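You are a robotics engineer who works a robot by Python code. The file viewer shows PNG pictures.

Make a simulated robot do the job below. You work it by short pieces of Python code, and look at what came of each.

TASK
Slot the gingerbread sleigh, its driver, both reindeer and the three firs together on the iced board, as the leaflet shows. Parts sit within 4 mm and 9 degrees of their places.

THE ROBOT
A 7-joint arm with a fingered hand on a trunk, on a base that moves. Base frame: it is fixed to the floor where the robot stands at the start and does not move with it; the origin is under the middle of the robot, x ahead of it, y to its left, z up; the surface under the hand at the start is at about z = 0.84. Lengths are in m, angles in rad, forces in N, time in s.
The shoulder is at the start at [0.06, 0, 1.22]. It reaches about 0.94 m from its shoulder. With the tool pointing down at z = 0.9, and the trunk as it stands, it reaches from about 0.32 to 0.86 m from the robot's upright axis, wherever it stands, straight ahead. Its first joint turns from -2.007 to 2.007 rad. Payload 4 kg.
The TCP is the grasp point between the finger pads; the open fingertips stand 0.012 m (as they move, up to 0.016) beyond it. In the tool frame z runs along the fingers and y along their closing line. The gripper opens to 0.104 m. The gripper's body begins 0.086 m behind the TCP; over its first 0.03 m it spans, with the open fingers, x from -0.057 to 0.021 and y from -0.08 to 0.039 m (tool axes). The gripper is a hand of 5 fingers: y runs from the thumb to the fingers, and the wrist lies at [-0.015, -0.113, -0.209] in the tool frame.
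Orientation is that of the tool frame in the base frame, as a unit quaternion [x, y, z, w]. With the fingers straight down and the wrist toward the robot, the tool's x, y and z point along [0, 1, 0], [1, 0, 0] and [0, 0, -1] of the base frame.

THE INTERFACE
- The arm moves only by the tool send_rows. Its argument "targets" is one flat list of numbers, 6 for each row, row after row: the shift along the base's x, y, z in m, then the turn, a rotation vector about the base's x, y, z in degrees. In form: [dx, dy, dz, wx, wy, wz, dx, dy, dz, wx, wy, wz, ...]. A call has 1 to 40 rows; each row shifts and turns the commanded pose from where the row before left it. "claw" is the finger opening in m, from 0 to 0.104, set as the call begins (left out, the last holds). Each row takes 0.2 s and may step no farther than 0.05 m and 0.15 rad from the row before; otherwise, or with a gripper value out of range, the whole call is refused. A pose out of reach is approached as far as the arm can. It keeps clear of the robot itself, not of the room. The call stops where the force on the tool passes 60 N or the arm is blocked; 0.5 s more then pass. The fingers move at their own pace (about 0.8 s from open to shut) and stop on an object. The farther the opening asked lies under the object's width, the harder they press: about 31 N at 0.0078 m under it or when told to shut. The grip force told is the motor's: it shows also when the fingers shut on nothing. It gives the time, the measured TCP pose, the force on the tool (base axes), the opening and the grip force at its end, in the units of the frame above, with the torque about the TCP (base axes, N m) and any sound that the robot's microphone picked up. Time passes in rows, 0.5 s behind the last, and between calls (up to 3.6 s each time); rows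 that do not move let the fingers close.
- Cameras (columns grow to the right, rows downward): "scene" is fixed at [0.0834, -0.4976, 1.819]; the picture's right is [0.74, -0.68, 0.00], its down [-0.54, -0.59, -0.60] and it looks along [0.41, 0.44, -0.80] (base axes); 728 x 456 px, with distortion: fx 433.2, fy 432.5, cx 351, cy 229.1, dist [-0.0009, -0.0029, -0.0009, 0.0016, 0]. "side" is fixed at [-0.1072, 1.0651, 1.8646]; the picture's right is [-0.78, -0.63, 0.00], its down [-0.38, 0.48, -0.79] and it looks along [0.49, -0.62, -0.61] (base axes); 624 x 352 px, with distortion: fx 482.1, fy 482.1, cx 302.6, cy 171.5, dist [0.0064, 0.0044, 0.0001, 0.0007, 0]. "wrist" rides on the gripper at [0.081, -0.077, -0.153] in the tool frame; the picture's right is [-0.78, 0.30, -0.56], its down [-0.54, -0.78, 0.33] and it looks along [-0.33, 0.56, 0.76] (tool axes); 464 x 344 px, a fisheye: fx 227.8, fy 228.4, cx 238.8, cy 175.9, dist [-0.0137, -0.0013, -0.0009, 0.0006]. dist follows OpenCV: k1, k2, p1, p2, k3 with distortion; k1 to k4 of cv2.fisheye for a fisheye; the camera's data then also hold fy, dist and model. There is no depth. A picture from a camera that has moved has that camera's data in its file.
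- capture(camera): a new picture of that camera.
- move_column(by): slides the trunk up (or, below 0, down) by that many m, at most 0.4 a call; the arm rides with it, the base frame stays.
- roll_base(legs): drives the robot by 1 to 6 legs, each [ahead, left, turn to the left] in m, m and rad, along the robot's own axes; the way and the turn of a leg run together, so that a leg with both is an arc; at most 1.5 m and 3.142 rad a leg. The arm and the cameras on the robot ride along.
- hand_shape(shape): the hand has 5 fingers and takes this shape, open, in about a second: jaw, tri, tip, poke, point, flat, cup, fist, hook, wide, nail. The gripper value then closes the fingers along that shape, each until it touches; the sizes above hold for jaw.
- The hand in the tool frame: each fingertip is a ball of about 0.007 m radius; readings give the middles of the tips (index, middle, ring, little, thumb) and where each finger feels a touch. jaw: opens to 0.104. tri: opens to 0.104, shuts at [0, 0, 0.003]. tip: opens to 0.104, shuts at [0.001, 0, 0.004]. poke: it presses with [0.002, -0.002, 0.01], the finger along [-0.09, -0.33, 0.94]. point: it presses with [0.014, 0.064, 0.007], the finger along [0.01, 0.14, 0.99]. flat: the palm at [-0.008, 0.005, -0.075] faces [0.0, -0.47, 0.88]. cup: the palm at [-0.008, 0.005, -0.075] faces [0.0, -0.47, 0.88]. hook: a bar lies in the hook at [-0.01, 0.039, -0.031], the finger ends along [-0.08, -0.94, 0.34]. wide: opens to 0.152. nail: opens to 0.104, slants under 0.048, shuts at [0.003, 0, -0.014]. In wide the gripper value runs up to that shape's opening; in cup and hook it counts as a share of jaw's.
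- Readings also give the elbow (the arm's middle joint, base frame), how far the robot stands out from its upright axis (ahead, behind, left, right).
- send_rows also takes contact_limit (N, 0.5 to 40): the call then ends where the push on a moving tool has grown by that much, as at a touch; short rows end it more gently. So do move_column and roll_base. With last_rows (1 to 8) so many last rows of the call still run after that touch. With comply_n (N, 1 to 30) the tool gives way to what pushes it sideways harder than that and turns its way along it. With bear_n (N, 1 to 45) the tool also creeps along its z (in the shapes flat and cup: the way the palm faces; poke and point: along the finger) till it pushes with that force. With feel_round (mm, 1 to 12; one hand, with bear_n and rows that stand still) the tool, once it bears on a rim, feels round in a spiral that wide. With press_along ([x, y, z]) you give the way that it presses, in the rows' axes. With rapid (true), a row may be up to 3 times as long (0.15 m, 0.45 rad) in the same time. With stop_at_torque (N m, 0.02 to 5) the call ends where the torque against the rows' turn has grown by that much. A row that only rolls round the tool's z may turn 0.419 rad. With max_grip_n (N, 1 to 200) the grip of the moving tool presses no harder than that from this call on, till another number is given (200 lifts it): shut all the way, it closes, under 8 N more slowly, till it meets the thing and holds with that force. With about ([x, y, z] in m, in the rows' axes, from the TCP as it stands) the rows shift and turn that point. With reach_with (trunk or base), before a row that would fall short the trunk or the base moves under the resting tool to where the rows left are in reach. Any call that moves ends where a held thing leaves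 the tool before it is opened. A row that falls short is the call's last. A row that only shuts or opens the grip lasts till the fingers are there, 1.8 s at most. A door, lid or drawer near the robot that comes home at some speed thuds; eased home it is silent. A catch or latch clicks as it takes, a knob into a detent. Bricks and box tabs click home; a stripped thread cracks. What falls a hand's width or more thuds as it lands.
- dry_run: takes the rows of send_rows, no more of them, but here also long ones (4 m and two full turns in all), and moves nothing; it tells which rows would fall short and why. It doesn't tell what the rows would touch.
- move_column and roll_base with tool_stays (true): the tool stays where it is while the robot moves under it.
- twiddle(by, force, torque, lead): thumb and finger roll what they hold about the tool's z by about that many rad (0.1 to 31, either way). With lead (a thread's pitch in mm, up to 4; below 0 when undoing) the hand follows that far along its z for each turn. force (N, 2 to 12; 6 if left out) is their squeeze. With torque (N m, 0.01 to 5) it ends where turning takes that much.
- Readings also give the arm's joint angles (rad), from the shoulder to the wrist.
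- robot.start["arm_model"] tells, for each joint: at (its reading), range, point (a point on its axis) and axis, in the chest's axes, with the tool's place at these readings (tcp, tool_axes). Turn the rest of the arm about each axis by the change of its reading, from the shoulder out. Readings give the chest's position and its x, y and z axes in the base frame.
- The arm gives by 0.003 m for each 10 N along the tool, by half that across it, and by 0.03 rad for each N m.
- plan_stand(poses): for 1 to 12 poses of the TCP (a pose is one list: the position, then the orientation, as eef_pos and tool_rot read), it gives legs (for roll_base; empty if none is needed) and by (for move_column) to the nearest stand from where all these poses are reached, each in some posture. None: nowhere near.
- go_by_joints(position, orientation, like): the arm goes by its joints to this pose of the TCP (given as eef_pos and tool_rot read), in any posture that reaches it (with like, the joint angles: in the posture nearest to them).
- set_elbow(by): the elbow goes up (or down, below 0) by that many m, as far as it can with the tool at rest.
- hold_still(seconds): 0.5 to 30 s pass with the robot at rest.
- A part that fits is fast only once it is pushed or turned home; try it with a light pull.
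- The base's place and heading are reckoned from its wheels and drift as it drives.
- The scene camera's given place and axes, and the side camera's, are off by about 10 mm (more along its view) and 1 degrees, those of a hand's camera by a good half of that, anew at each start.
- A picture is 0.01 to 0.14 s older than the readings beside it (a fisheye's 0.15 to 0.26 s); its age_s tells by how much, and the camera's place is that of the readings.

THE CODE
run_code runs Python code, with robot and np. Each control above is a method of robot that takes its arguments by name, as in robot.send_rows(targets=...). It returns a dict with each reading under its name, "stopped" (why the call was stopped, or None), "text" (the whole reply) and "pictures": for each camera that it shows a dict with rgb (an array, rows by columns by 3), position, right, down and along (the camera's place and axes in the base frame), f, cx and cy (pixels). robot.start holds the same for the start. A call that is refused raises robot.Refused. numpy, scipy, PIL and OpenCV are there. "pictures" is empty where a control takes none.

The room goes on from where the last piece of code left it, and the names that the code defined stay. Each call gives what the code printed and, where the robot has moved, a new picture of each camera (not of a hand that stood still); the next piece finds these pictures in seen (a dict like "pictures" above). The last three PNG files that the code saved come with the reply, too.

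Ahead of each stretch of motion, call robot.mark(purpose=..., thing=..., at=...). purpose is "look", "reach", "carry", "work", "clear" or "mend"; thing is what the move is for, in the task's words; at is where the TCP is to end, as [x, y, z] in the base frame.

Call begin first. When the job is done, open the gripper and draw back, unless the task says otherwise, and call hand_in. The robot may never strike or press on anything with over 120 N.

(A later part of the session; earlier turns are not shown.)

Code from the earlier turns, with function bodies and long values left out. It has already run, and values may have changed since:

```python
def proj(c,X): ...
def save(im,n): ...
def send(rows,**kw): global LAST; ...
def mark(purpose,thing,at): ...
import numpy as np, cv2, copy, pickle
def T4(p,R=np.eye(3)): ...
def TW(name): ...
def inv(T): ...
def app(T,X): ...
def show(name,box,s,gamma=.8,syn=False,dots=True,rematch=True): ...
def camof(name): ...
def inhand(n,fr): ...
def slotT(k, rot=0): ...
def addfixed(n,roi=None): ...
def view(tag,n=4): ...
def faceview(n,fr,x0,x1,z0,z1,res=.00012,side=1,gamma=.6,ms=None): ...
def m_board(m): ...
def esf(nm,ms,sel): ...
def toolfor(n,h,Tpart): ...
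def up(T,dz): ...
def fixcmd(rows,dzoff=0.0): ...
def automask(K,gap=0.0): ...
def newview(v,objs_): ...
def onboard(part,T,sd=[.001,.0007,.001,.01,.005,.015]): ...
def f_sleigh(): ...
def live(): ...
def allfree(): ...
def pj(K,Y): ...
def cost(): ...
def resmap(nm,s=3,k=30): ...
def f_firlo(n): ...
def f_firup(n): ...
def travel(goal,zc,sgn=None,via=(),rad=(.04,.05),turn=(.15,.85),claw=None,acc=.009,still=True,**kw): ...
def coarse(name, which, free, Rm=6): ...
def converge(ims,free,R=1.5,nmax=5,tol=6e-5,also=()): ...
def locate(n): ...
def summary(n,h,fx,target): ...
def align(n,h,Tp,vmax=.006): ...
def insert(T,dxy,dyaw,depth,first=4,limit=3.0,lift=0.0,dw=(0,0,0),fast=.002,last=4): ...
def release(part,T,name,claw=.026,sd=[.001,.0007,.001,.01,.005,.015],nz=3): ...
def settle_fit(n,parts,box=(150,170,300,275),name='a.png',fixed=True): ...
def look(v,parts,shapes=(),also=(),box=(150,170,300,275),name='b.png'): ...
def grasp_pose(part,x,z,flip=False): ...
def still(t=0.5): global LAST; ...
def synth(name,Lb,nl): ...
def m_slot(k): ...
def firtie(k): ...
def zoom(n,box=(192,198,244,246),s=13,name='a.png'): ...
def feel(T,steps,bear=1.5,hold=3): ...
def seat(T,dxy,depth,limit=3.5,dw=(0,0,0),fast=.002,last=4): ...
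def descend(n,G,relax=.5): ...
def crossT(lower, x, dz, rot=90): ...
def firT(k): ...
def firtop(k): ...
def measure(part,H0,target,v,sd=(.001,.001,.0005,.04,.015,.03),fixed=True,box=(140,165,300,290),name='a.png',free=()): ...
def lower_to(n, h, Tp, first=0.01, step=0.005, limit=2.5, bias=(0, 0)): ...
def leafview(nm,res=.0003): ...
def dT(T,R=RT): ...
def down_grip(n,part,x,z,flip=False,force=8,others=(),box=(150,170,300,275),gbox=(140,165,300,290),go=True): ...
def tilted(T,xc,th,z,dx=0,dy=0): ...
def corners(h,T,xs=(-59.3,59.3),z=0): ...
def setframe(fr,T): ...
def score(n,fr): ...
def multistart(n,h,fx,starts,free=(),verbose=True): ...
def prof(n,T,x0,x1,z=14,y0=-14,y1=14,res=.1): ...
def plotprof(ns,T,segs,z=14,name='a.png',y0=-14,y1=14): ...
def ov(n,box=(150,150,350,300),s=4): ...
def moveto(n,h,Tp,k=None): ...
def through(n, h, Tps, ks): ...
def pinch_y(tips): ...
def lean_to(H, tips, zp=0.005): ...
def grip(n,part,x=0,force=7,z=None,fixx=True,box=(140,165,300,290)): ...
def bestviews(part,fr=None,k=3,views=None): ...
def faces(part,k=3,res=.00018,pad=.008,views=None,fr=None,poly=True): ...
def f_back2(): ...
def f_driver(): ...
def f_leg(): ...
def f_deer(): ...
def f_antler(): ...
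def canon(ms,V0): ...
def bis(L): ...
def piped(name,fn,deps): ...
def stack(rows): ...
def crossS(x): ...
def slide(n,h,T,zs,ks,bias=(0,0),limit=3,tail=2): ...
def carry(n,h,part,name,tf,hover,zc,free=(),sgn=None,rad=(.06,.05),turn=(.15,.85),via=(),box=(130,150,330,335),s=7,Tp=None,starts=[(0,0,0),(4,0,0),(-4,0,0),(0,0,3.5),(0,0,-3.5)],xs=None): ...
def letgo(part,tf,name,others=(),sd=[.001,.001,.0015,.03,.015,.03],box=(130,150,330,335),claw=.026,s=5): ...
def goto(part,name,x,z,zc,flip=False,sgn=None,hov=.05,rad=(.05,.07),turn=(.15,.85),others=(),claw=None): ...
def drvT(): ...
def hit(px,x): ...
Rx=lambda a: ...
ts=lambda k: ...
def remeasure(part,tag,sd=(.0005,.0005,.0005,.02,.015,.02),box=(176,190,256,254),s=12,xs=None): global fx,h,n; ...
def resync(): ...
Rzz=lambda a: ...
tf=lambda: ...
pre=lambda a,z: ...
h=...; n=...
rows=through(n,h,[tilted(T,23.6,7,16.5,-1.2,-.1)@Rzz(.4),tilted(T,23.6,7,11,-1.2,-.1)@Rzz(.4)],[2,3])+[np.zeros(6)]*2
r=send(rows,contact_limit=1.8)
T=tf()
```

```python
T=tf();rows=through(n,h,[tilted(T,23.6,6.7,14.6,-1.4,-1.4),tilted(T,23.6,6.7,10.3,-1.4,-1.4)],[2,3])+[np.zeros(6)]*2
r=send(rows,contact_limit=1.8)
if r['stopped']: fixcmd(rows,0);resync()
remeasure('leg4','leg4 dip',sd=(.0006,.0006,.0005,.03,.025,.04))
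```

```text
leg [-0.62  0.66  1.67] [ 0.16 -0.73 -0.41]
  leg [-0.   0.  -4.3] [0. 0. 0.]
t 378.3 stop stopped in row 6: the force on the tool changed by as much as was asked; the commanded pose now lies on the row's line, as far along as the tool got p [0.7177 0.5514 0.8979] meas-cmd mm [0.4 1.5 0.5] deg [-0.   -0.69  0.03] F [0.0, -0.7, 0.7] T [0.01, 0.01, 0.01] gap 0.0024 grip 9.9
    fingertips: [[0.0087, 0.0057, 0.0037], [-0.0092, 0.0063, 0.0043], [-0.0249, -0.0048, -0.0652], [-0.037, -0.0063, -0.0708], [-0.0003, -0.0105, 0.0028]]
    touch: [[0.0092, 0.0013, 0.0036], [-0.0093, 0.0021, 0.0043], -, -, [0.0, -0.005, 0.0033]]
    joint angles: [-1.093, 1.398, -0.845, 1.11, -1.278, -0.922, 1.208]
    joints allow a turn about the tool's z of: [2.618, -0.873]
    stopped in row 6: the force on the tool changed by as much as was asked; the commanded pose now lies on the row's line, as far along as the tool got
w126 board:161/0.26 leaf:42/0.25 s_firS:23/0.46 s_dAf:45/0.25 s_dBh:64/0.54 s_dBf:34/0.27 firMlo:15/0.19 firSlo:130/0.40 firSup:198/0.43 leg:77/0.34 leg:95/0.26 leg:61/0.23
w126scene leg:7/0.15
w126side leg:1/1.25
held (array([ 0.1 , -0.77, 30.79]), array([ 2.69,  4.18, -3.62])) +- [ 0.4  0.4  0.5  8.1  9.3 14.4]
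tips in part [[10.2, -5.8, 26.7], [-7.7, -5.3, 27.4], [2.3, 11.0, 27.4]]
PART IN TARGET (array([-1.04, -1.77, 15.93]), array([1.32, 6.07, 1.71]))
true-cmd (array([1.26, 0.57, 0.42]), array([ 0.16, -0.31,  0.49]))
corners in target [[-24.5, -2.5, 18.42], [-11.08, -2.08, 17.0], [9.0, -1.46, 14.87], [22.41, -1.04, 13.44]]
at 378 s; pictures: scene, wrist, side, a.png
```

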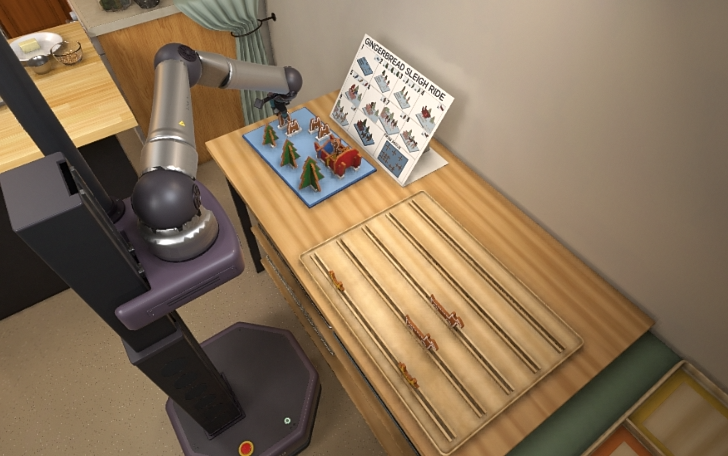

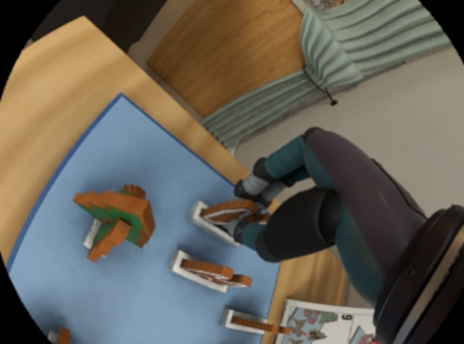

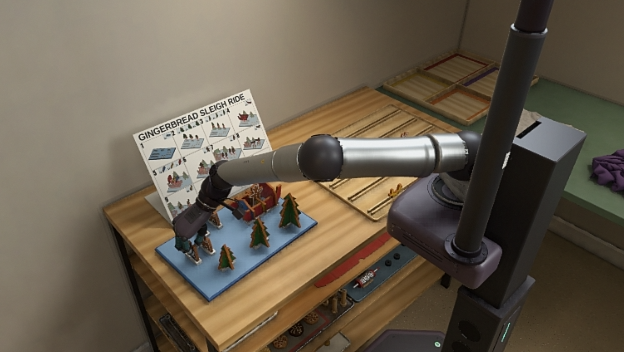

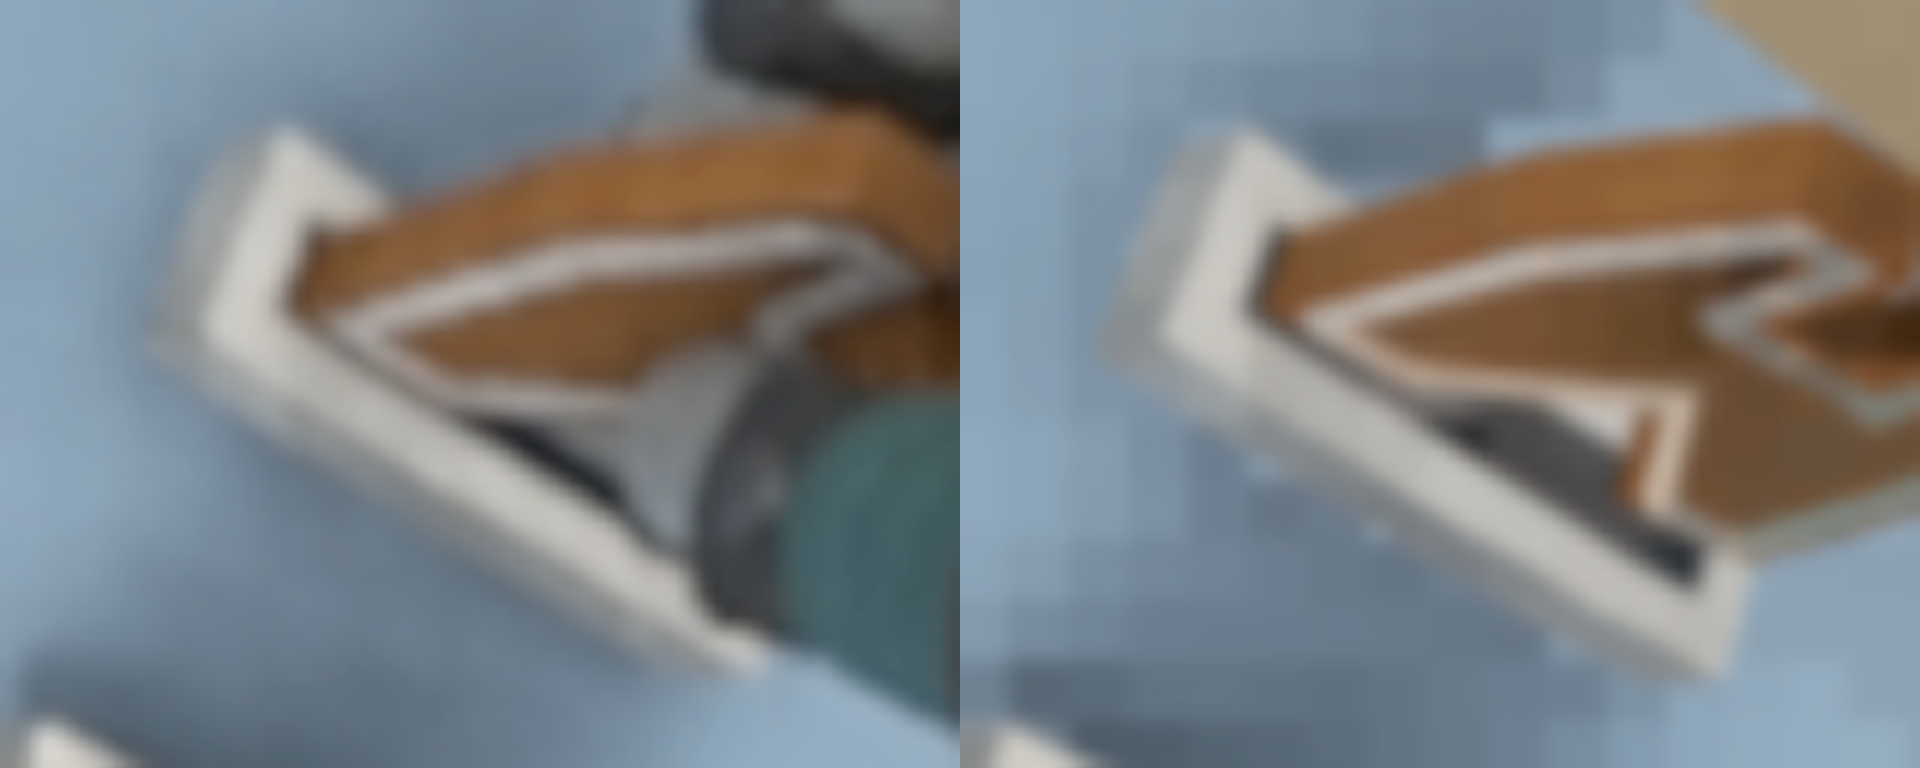

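```python
def rect(n,T,z=14,x0=4,x1=32,y0=-10,y1=10,res=.05):
    c=camof(n);xs=np.arange(x1,x0,-res);ys=np.arange(y0,y1,res);X=np.stack(np.broadcast_arrays(xs[None,:],ys[:,None],z),-1)*1e-3
    m=proj(c,app(T,X.reshape(-1,3)).reshape(X.shape)).astype(np.float32)
    I=cv2.remap(c['rgb'].astype(np.float32),m[...,0],m[...,1],cv2.INTER_LANCZOS4);I=(255*np.clip(I/255,0,1)**.7).astype(np.uint8).copy()
    for y in (-3.9,3.9):
        for x in np.arange(x0,x1,1.): cv2.circle(I,(int((x1-x)/res),int((y-y0)/res)),1,(0,255,255),-1)
    for y in np.arange(-3.9,4,.975): cv2.circle(I,(int((x1-24.5)/res),int((y-y0)/res)),1,(0,255,255),-1)
    cv2.putText(I,n,(5,15),0,.5,(255,0,0),1,cv2.LINE_AA);return I
L_=[('w99','dAh'),('w100','dAh'),('w107','dAf'),('w108','dAf'),('w115','dBh'),('w116','dBh'),('w124','dBf'),('w125','dBf'),('w126','dBf')]
ims=[rect(a,slotT(b)) for a,b in L_]
save(np.vstack([np.hstack([ims[0],ims[2],ims[4]]),np.hstack([ims[1],ims[3],ims[5]]),np.hstack(ims[6:9])]),'a.png')
plotprof(['w125','w126'],tf(),[(21,22.5),(18,20.5),(14,17)],name='b.png')
```

```text
at 378 s; pictures: a.png, b.png
```

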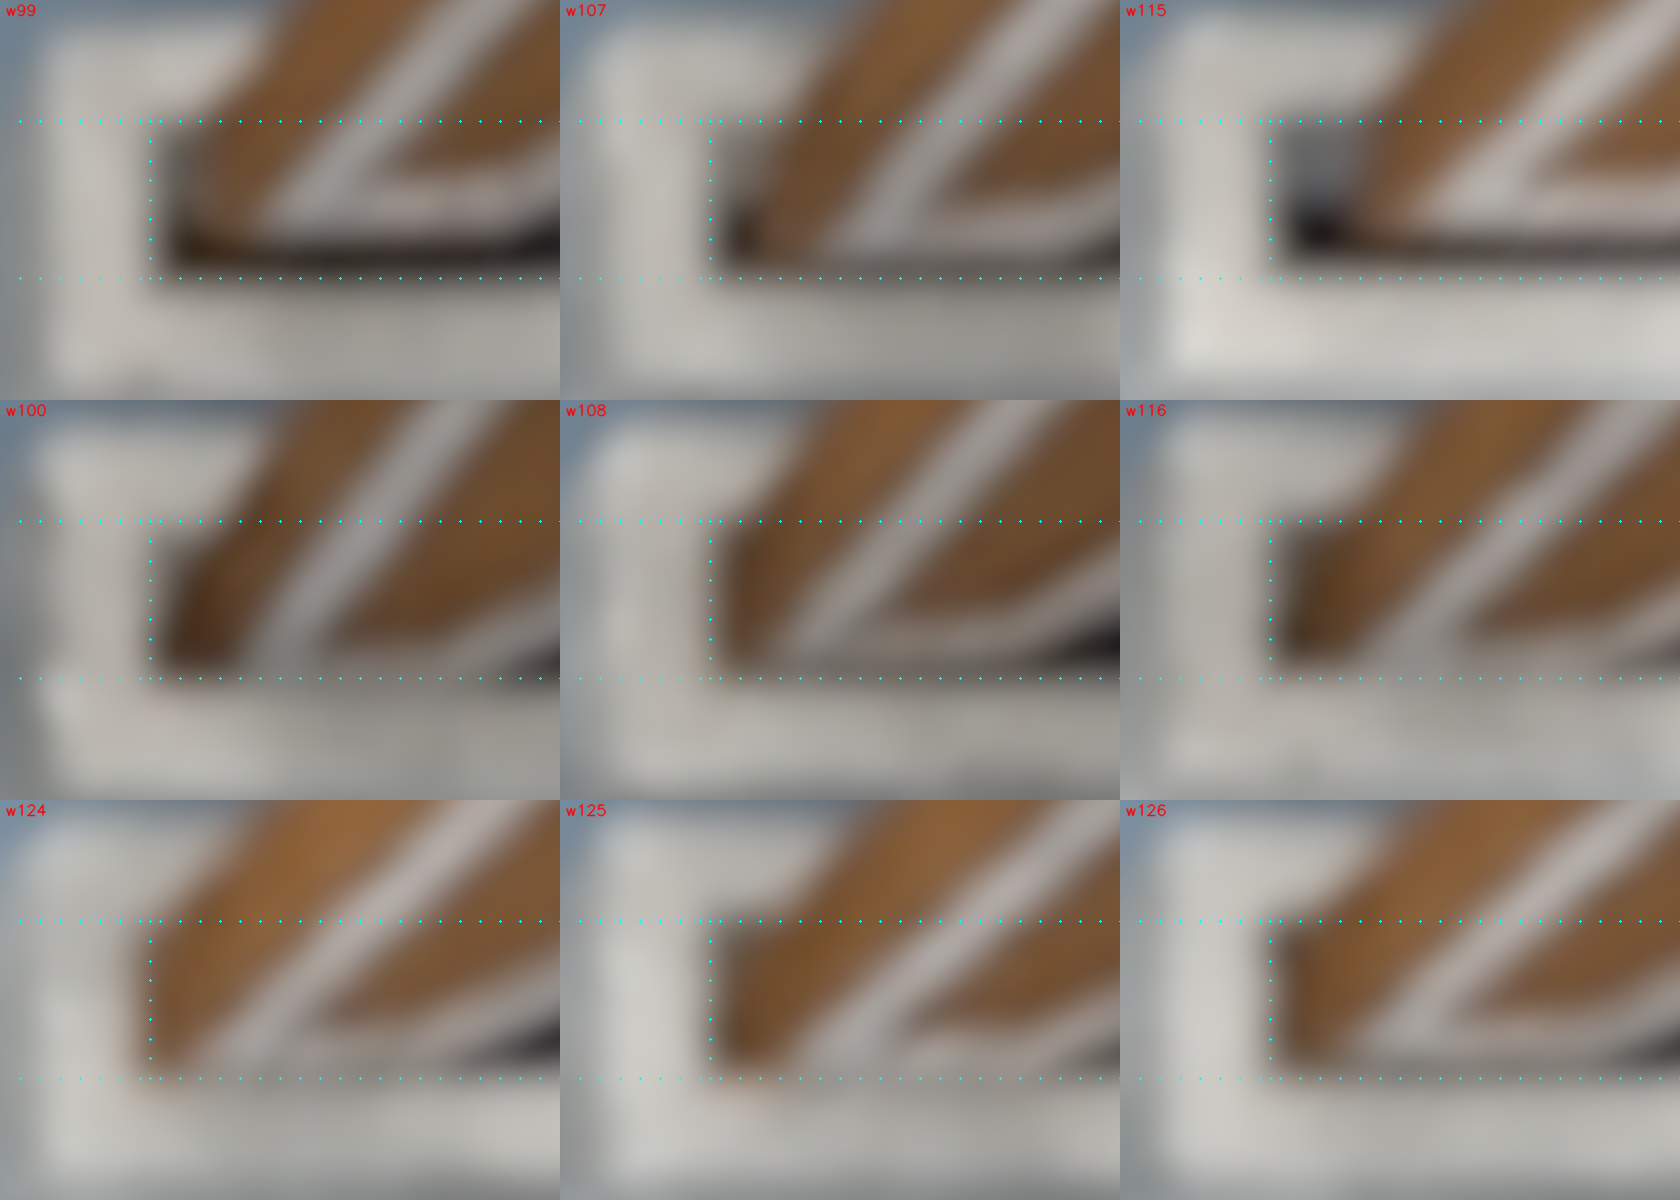

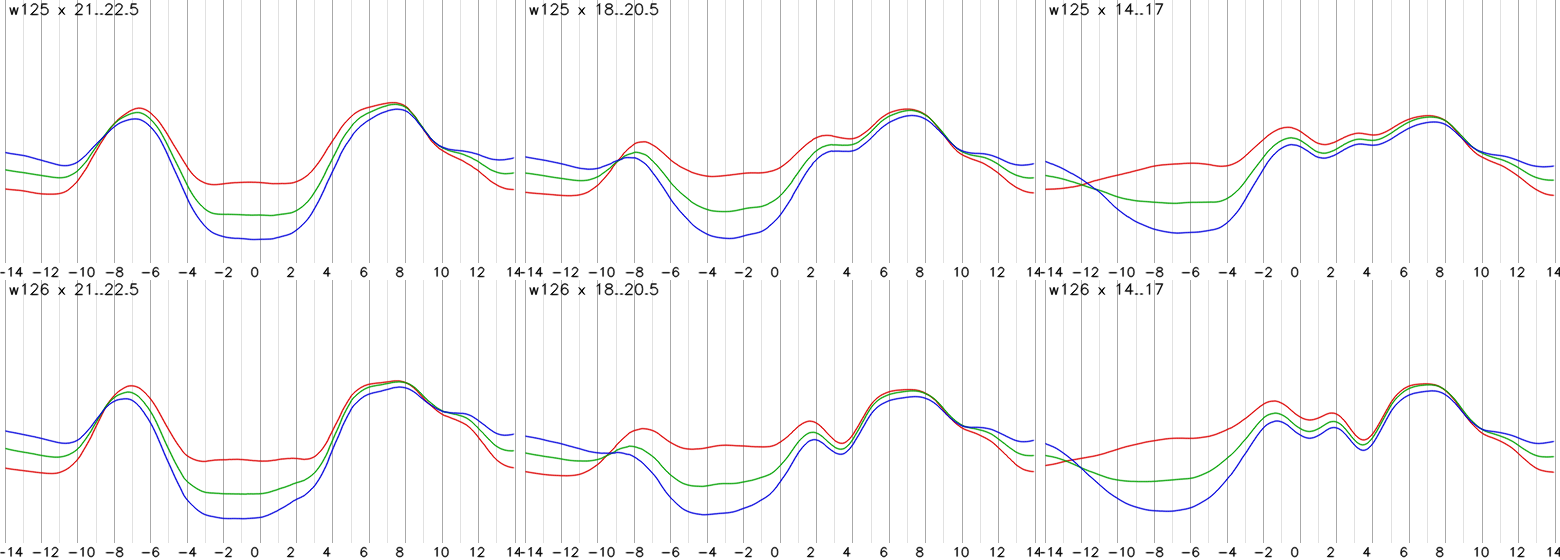

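```python
T=tf();rows=through(n,h,[tilted(T,23.6,7,14.6,-1.1,-1.6)@Rzz(.3)@Rx(.5)],[2])+[np.zeros(6)]
r=send(rows)
remeasure('leg4','leg4 eased',sd=(.0006,.0006,.0005,.03,.025,.04))
save(np.hstack([rect(a,tf()) for a in ('w125','w126',n)]),'b.png')
```

```text
leg [-0.65 -0.32  1.45] [ 0.8  -1.01 -1.38]
t 379.1 stop None p [0.7175 0.5518 0.8991] meas-cmd mm [ 1.5  1.6 -0.3] deg [-0.17 -0.05  0.44] F [-0.5, -0.1, 0.1] T [0.03, 0.01, 0.01] gap 0.0024 grip 9.8
    fingertips: [[0.0087, 0.0057, 0.0037], [-0.0096, 0.0061, 0.0035], [-0.0249, -0.0048, -0.0652], [-0.037, -0.0063, -0.0708], [-0.0003, -0.0105, 0.0028]]
    touch: [[0.0086, 0.0013, 0.0024], [-0.0095, 0.002, 0.0034], -, -, [0.0003, -0.0054, 0.0026]]
    joint angles: [-1.107, 1.386, -0.838, 1.143, -1.244, -0.894, 1.182]
    joints allow a turn about the tool's z of: [2.618, -1.047]
w127 board:165/0.30 leaf:42/0.29 s_firS:21/0.51 s_dAf:44/0.22 s_dBh:63/0.50 s_dBf:36/0.17 firMlo:11/0.21 firSlo:136/0.48 firSup:193/0.43 leg:84/0.39 leg:88/0.26 leg:62/0.30
w127scene leg:11/0.29
w127side leg:1/0.55
held (array([ 0.32, -1.06, 30.63]), array([ 2.17,  3.64, -2.61])) +- [ 0.4  0.4  0.5  8.1  9.  14.5]
tips in part [[9.8, -6.2, 26.6], [-8.5, -5.7, 28.0], [1.6, 10.5, 27.4]]
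PART IN TARGET (array([-1.56, -1.04, 16.94]), array([ 0.2 ,  7.23, -0.35]))
true-cmd (array([ 2.3 ,  0.19, -0.19]), array([-0.13,  0.02,  0.83]))
corners in target [[-24.98, -0.9, 19.91], [-11.58, -0.98, 18.21], [8.46, -1.1, 15.66], [21.85, -1.17, 13.97]]
at 379 s; pictures: scene, wrist, side, a.png, b.png
```

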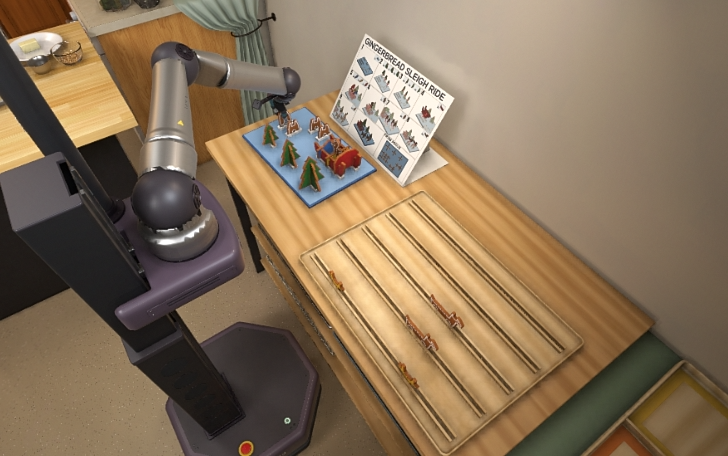

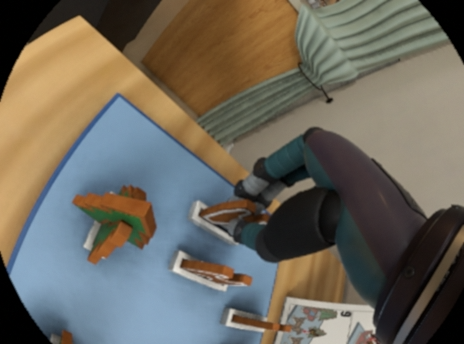

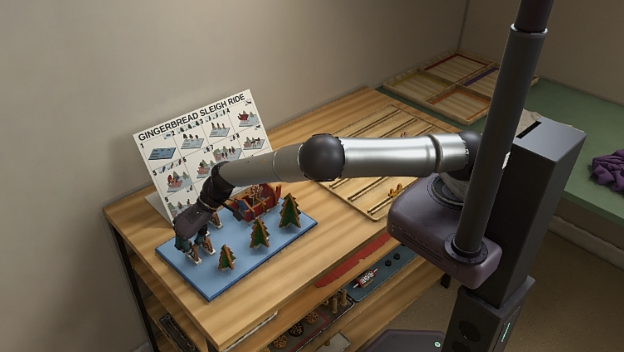

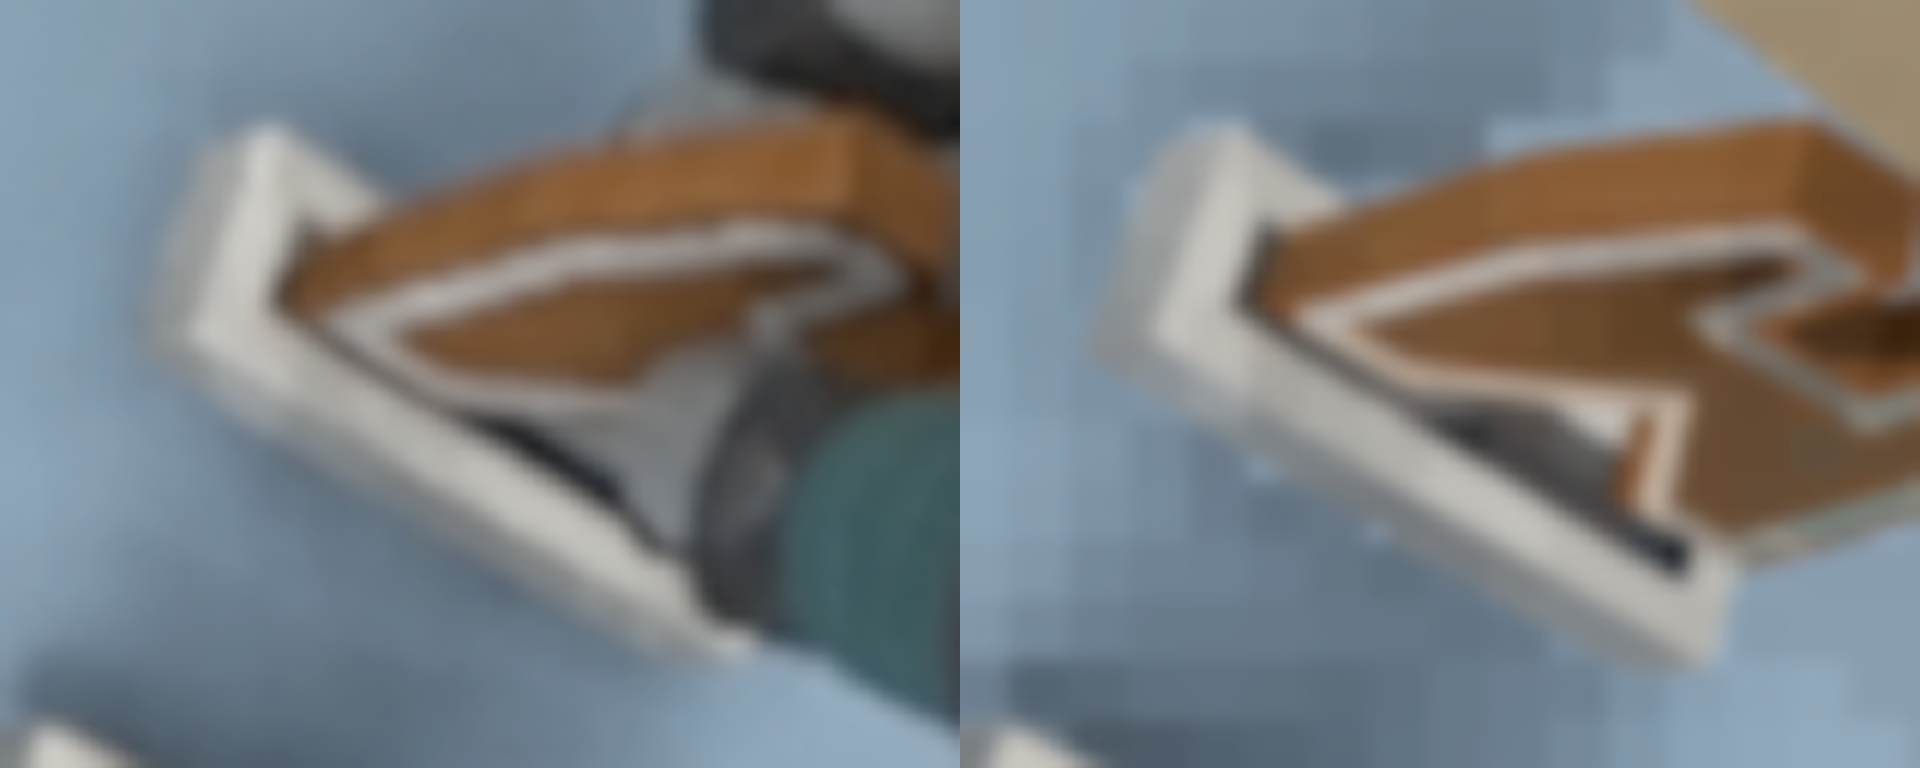

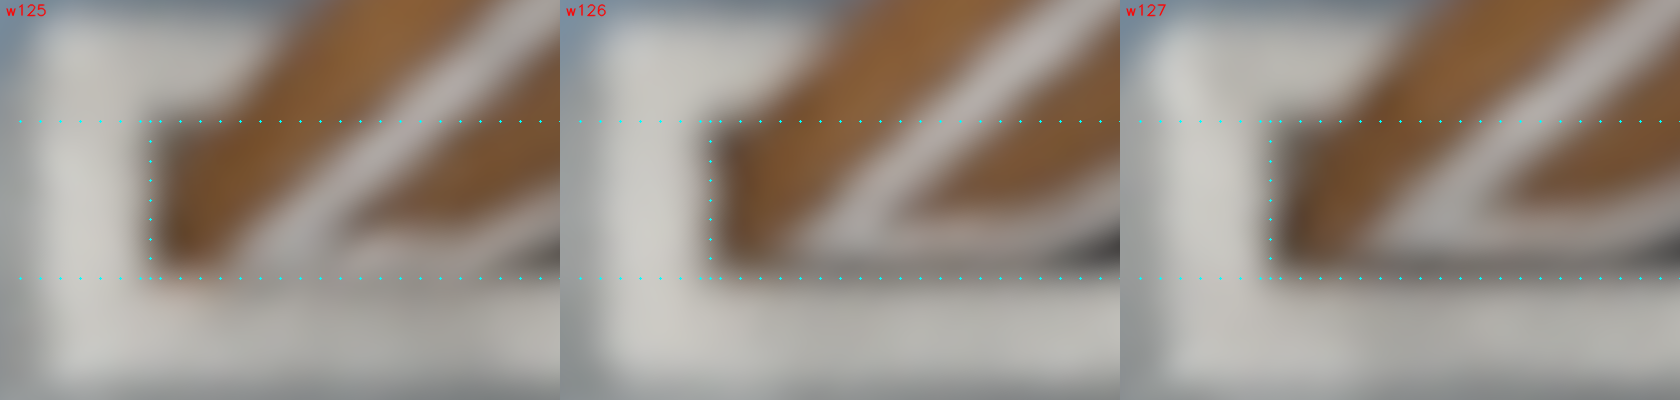

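```python
T=tf();Tc=TW(h);sh=lambda dx,dy,dz:T4(T[:3,:3]@np.array([dx,dy,dz])*1e-3)@Tc
rows=through(n,h,[sh(.3,-.8,.6),sh(.3,-.8,-3.7)],[1,3])+[np.zeros(6)]*2
r=send(rows,contact_limit=1.8)
if r['stopped']: fixcmd(rows,0);resync()
remeasure('leg4','leg4 dip',sd=(.0006,.0006,.0005,.03,.025,.04))
save(np.hstack([rect(a,tf()) for a in ('w126','w127',n)]),'b.png')
```

```text
leg [-0.23  0.82  0.6 ] [ 0. -0.  0.]
  leg [-0.   0.  -4.3] [0. 0. 0.]
t 380.6 stop stopped in row 5: the force on the tool changed by as much as was asked; the commanded pose now lies on the row's line, as far along as the tool got p [0.7186 0.5507 0.8991] meas-cmd mm [ 2.6  0.5 -0.3] deg [-0.17 -0.05  0.44] F [-0.7, 0.9, 1.5] T [0.01, 0.02, -0.03] gap 0.0029 grip 10.5
    fingertips: [[0.0087, 0.0057, 0.0037], [-0.0103, 0.0052, 0.0036], [-0.0249, -0.0048, -0.0652], [-0.037, -0.0063, -0.0708], [0.0011, -0.0118, 0.0033]]
    touch: [[0.0097, 0.0017, 0.0043], [-0.0091, 0.001, 0.0039], -, -, [0.0003, -0.0061, 0.0034]]
    joint angles: [-1.105, 1.388, -0.836, 1.14, -1.246, -0.892, 1.183]
    joints allow a turn about the tool's z of: [2.618, -1.047]
    stopped in row 5: the force on the tool changed by as much as was asked; the commanded pose now lies on the row's line, as far along as the tool got
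w128 board:161/0.31 leaf:42/0.25 s_firS:31/0.62 s_dAf:45/0.21 s_dBh:64/0.43 s_dBf:47/0.24 firMlo:9/0.17 firSlo:146/0.47 firSup:200/0.42 leg:84/0.53 leg:90/0.37 leg:64/0.27
w128scene leg:6/0.06
w128side leg:2/1.18
held (array([ 0.54, -1.05, 30.55]), array([1.09, 3.35, 0.53])) +- [ 0.3  0.4  0.4  6.9  7.1 13.1]
tips in part [[9.8, -6.2, 26.4], [-9.2, -5.8, 27.6], [2.0, 11.3, 27.0]]
PART IN TARGET (array([-1.32, -2.42, 17.08]), array([-1.26,  7.92, -3.77]))
true-cmd (array([2.41, 0.72, 0.13]), array([ 0.1 , -0.37,  0.5 ]))
corners in target [[-24.65, -0.84, 20.31], [-11.31, -1.74, 18.46], [8.66, -3.1, 15.69], [22.0, -4.0, 13.84]]
at 381 s; pictures: scene, wrist, side, a.png, b.png
```

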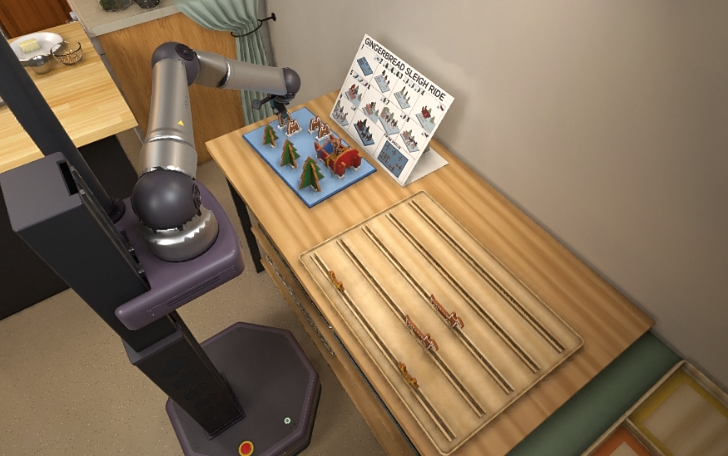

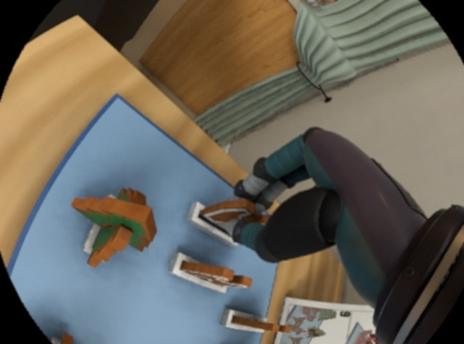

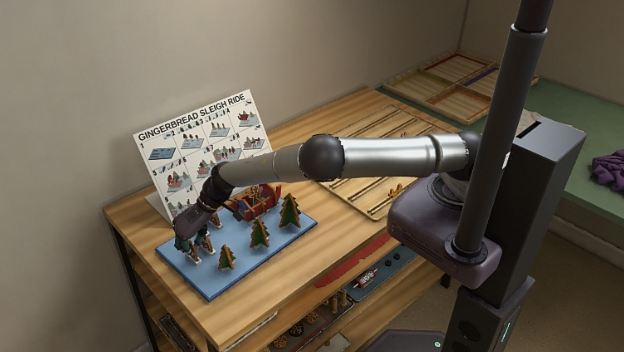

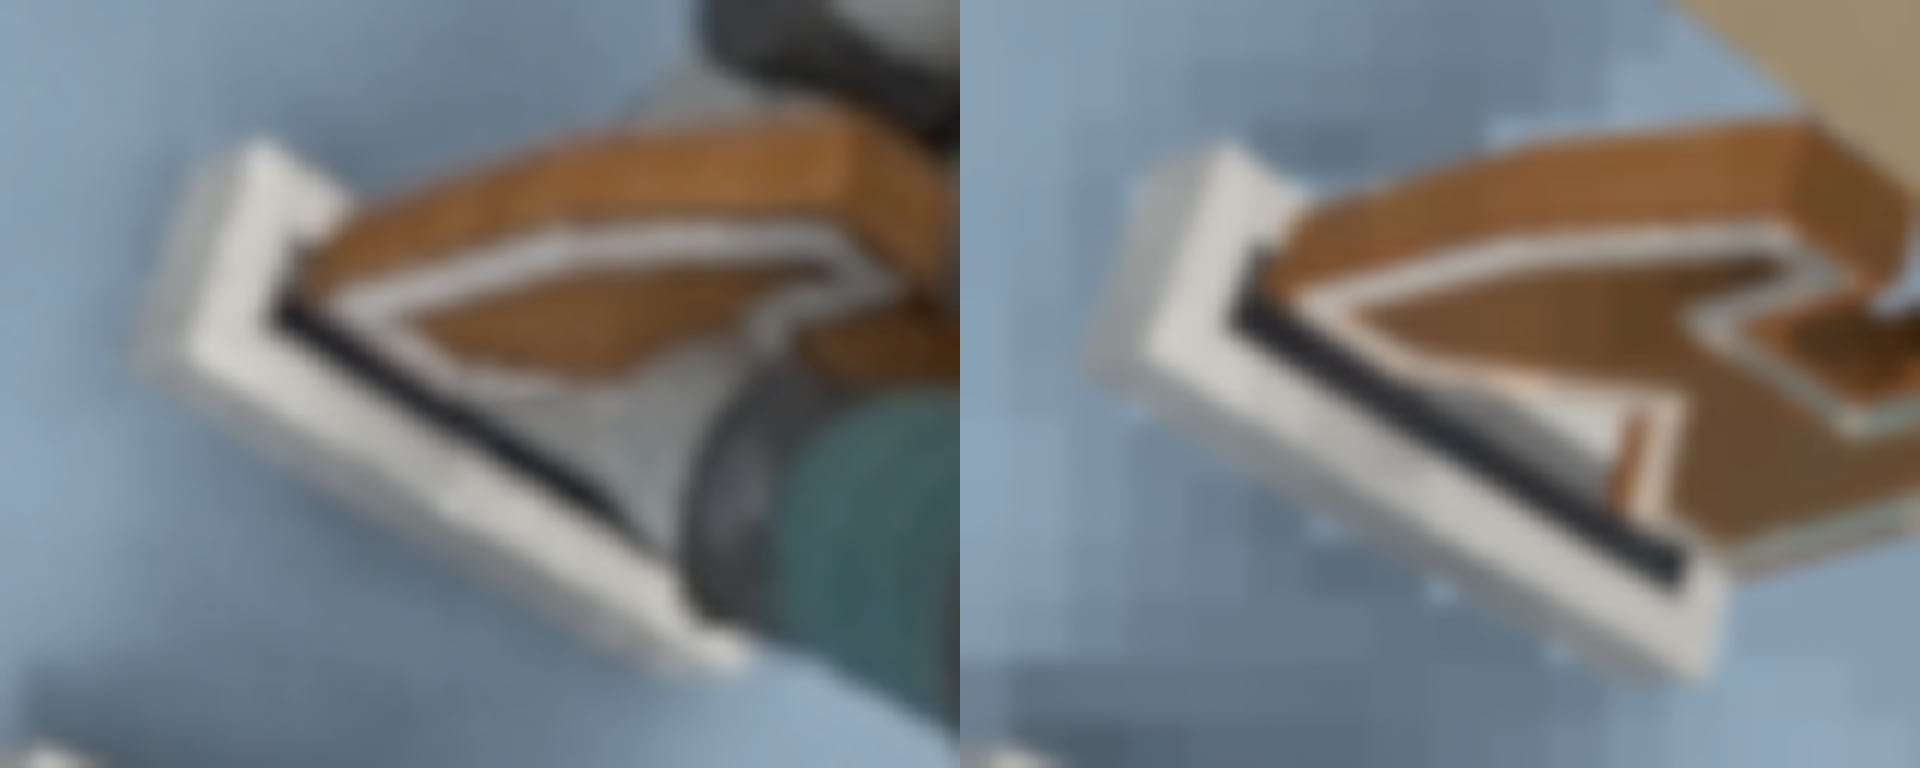

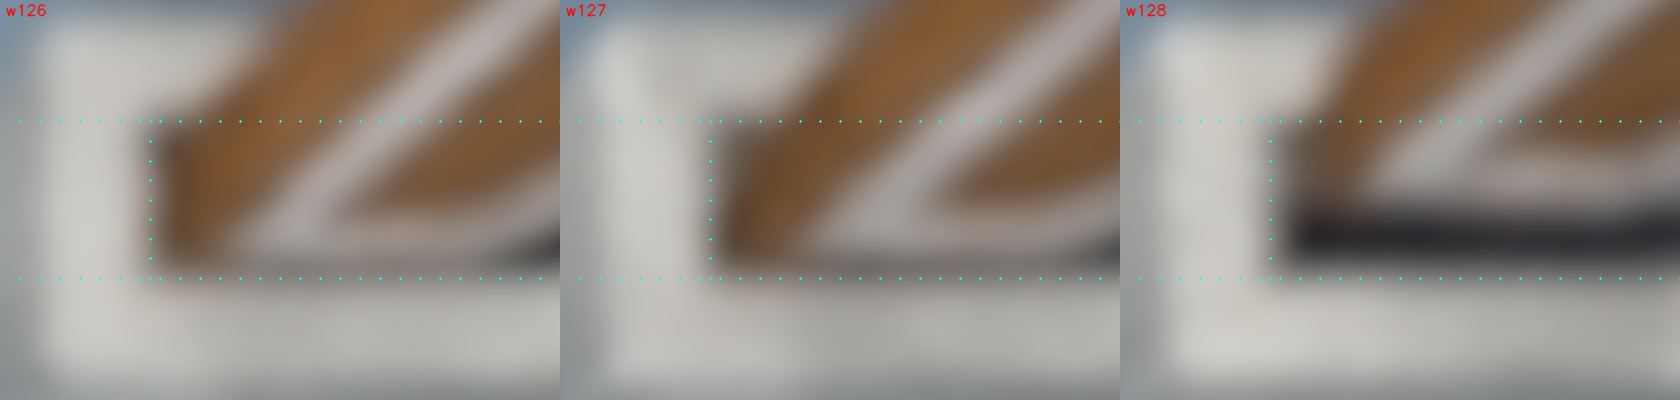

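```python
mark('mend','fourth reindeer legs',(up(tf(),.005)@inv(inhand(n,h)))[:3,3])
T=tf();Tc=TW(h);rows=through(n,h,[sh(0,0,2),tilted(T,23.6,7.5,16,-1.1,-1.9)@Rzz(-.3)@Rx(-.6)],[1,2])+[np.zeros(6)]*2
r=send(rows)
remeasure('leg4','leg4 eased',sd=(.0006,.0006,.0005,.03,.025,.04))
save(np.hstack([rect(a,tf()) for a in ('w127','w128',n)]),'b.png')
```

```text
leg [ 0. -0.  2.] [-0. -0. -0.]
  leg [-0.26 -0.48  0.04] [-0.83  0.48  3.46]
t 382.0 stop None p [0.7167 0.5513 0.9004] meas-cmd mm [ 1.2  0.8 -0.7] deg [0.32 0.09 0.34] F [-0.2, 0.5, 0.5] T [-0.02, 0.01, -0.01] gap 0.0028 grip 10.4
    mean force: [-0.14, 0.11, 0.01]
    fingertips: [[0.0087, 0.0057, 0.0037], [-0.0097, 0.0056, 0.0045], [-0.0249, -0.0048, -0.0652], [-0.037, -0.0063, -0.0708], [-0.0003, -0.0107, 0.0029]]
    touch: [[0.0082, 0.0004, 0.004], [-0.0096, 0.0016, 0.0038], -, -, [-0.0006, -0.0063, 0.0033]]
    joint angles: [-1.091, 1.391, -0.841, 1.112, -1.285, -0.935, 1.18]
    joints allow a turn about the tool's z of: [2.793, -0.873]
w129 board:162/0.26 leaf:45/0.24 s_firM:2/0.80 s_firS:25/0.54 s_dAf:44/0.32 s_dBh:63/0.56 s_dBf:53/0.34 firMlo:17/0.34 firSlo:119/0.43 firSup:197/0.43 leg:81/0.40 leg:105/0.27 leg:63/0.22
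w129scene leg:8/0.07
w129side leg:3/1.88
held (array([ 0.01, -1.74, 30.84]), array([1.99, 2.57, 1.18])) +- [0.3 0.4 0.4 6.7 6.7 9.1]
tips in part [[10.0, -6.3, 27.0], [-8.4, -6.6, 27.0], [0.7, 9.9, 27.6]]
PART IN TARGET (array([-0.35, -1.92, 19.38]), array([ 0.09,  8.2 , -1.26]))
true-cmd (array([1.39, 1.59, 0.65]), array([ 0.28, -0.3 ,  0.26]))
corners in target [[-23.7, -1.41, 22.75], [-10.34, -1.7, 20.83], [9.64, -2.14, 17.94], [23.0, -2.44, 16.02]]
at 382 s; pictures: scene, wrist, side, a.png, b.png
```

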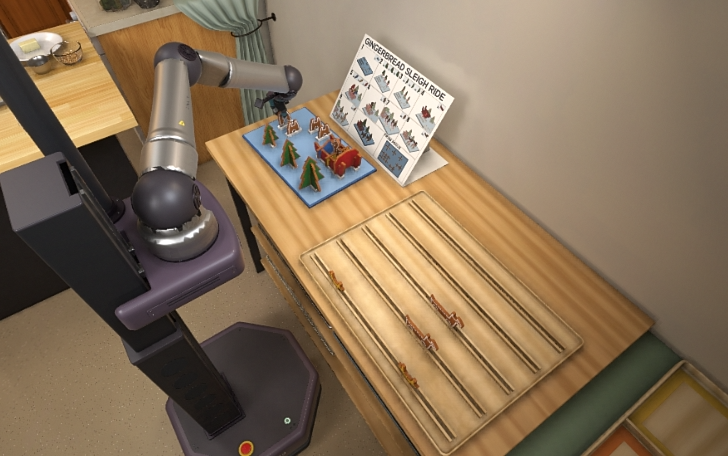

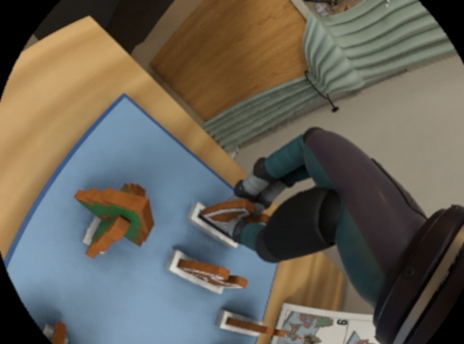

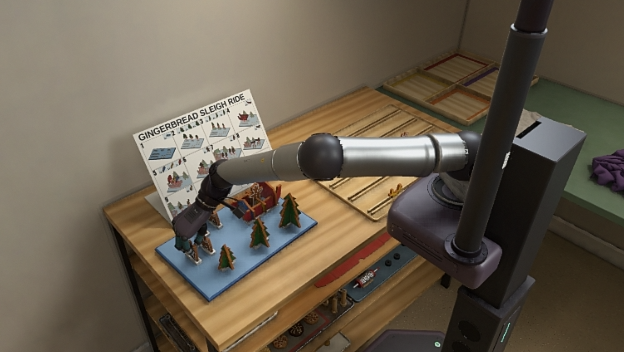

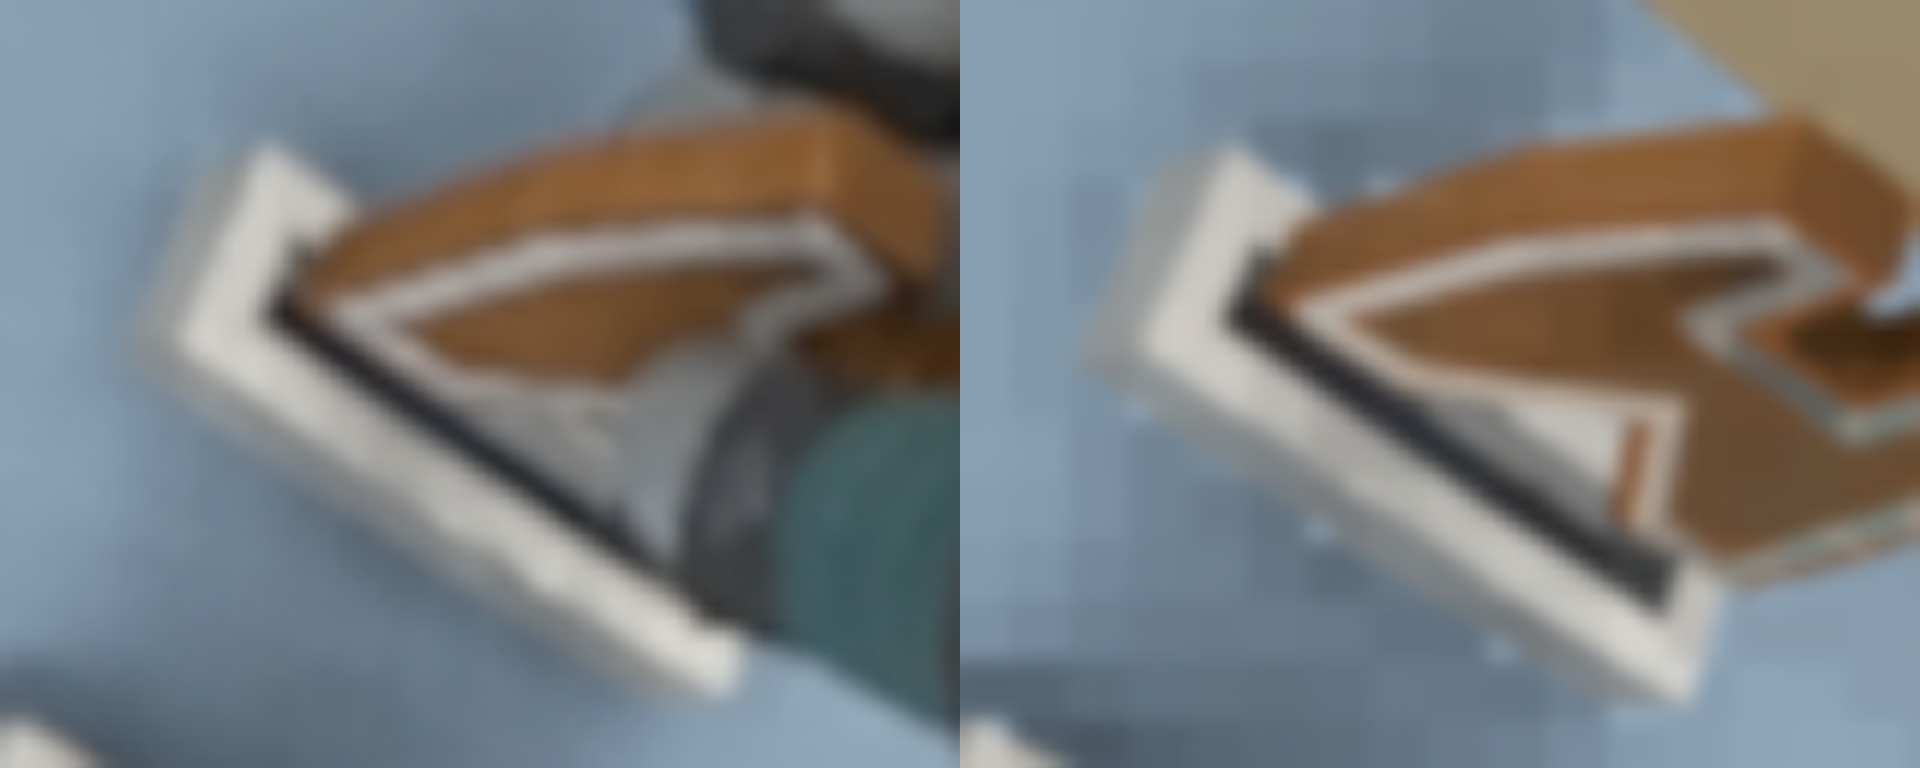

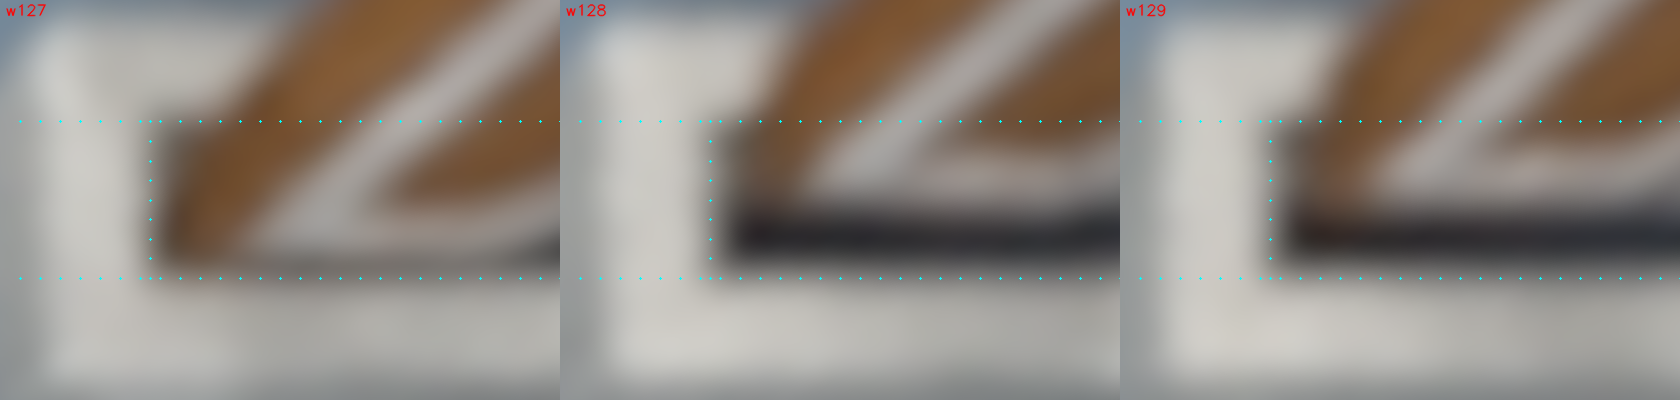

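```python
T=tf();Tc=TW(h);rows=through(n,h,[tilted(T,23.6,8,15,-.9,-1.8)@Rzz(-.5)],[1])+[np.zeros(6)]*1
r=send(rows)
remeasure('leg4','leg4 eased',sd=(.0006,.0006,.0005,.03,.025,.04))
save(np.hstack([rect(a,tf()) for a in ('w127','w129',n)]),'b.png')
```

```text
leg [ 0.37 -0.48 -1.08] [0.09 0.19 0.76]
t 382.6 stop None p [0.7174 0.5519 0.9002] meas-cmd mm [1.5 1.8 0.1] deg [0.04 0.01 0.48] F [-0.2, -0.8, 0.2] T [-0.02, 0.01, -0.03] gap 0.0028 grip 10.1
    fingertips: [[0.0087, 0.0057, 0.0037], [-0.0082, 0.0068, 0.0049], [-0.0249, -0.0048, -0.0652], [-0.037, -0.0063, -0.0708], [-0.0003, -0.0107, 0.0029]]
    touch: [[0.0097, 0.0008, 0.0038], [-0.0082, 0.001, 0.004], -, -, [0.0002, -0.0063, 0.0021]]
    joint angles: [-1.082, 1.396, -0.841, 1.098, -1.29, -0.948, 1.175]
    joints allow a turn about the tool's z of: [2.793, -0.873]
w130 board:164/0.17 leaf:45/0.22 s_firM:2/0.83 s_firS:20/0.55 s_dAf:48/0.28 s_dBh:63/0.52 s_dBf:54/0.27 firMlo:16/0.23 firSlo:113/0.40 firSup:205/0.40 leg:89/0.34 leg:103/0.26 leg:65/0.24
w130scene leg:9/0.49
w130side leg:2/0.84
held (array([ 0.1 , -1.89, 30.87]), array([ 1.95,  1.91, -0.1 ])) +- [0.3 0.4 0.4 6.7 7.  8.6]
tips in part [[9.5, -6.7, 27.1], [-7.4, -7.8, 26.5], [0.5, 9.8, 27.7]]
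PART IN TARGET (array([-0.28, -2.21, 19.14]), array([0.2 , 8.83, 0.34]))
true-cmd (array([1.09, 2.5 , 1.54]), array([ 0.13, -0.44, -0.18]))
corners in target [[-23.6, -2.35, 22.76], [-10.26, -2.27, 20.69], [9.7, -2.15, 17.59], [23.03, -2.06, 15.51]]
at 383 s; pictures: scene, wrist, side, a.png, b.png
```

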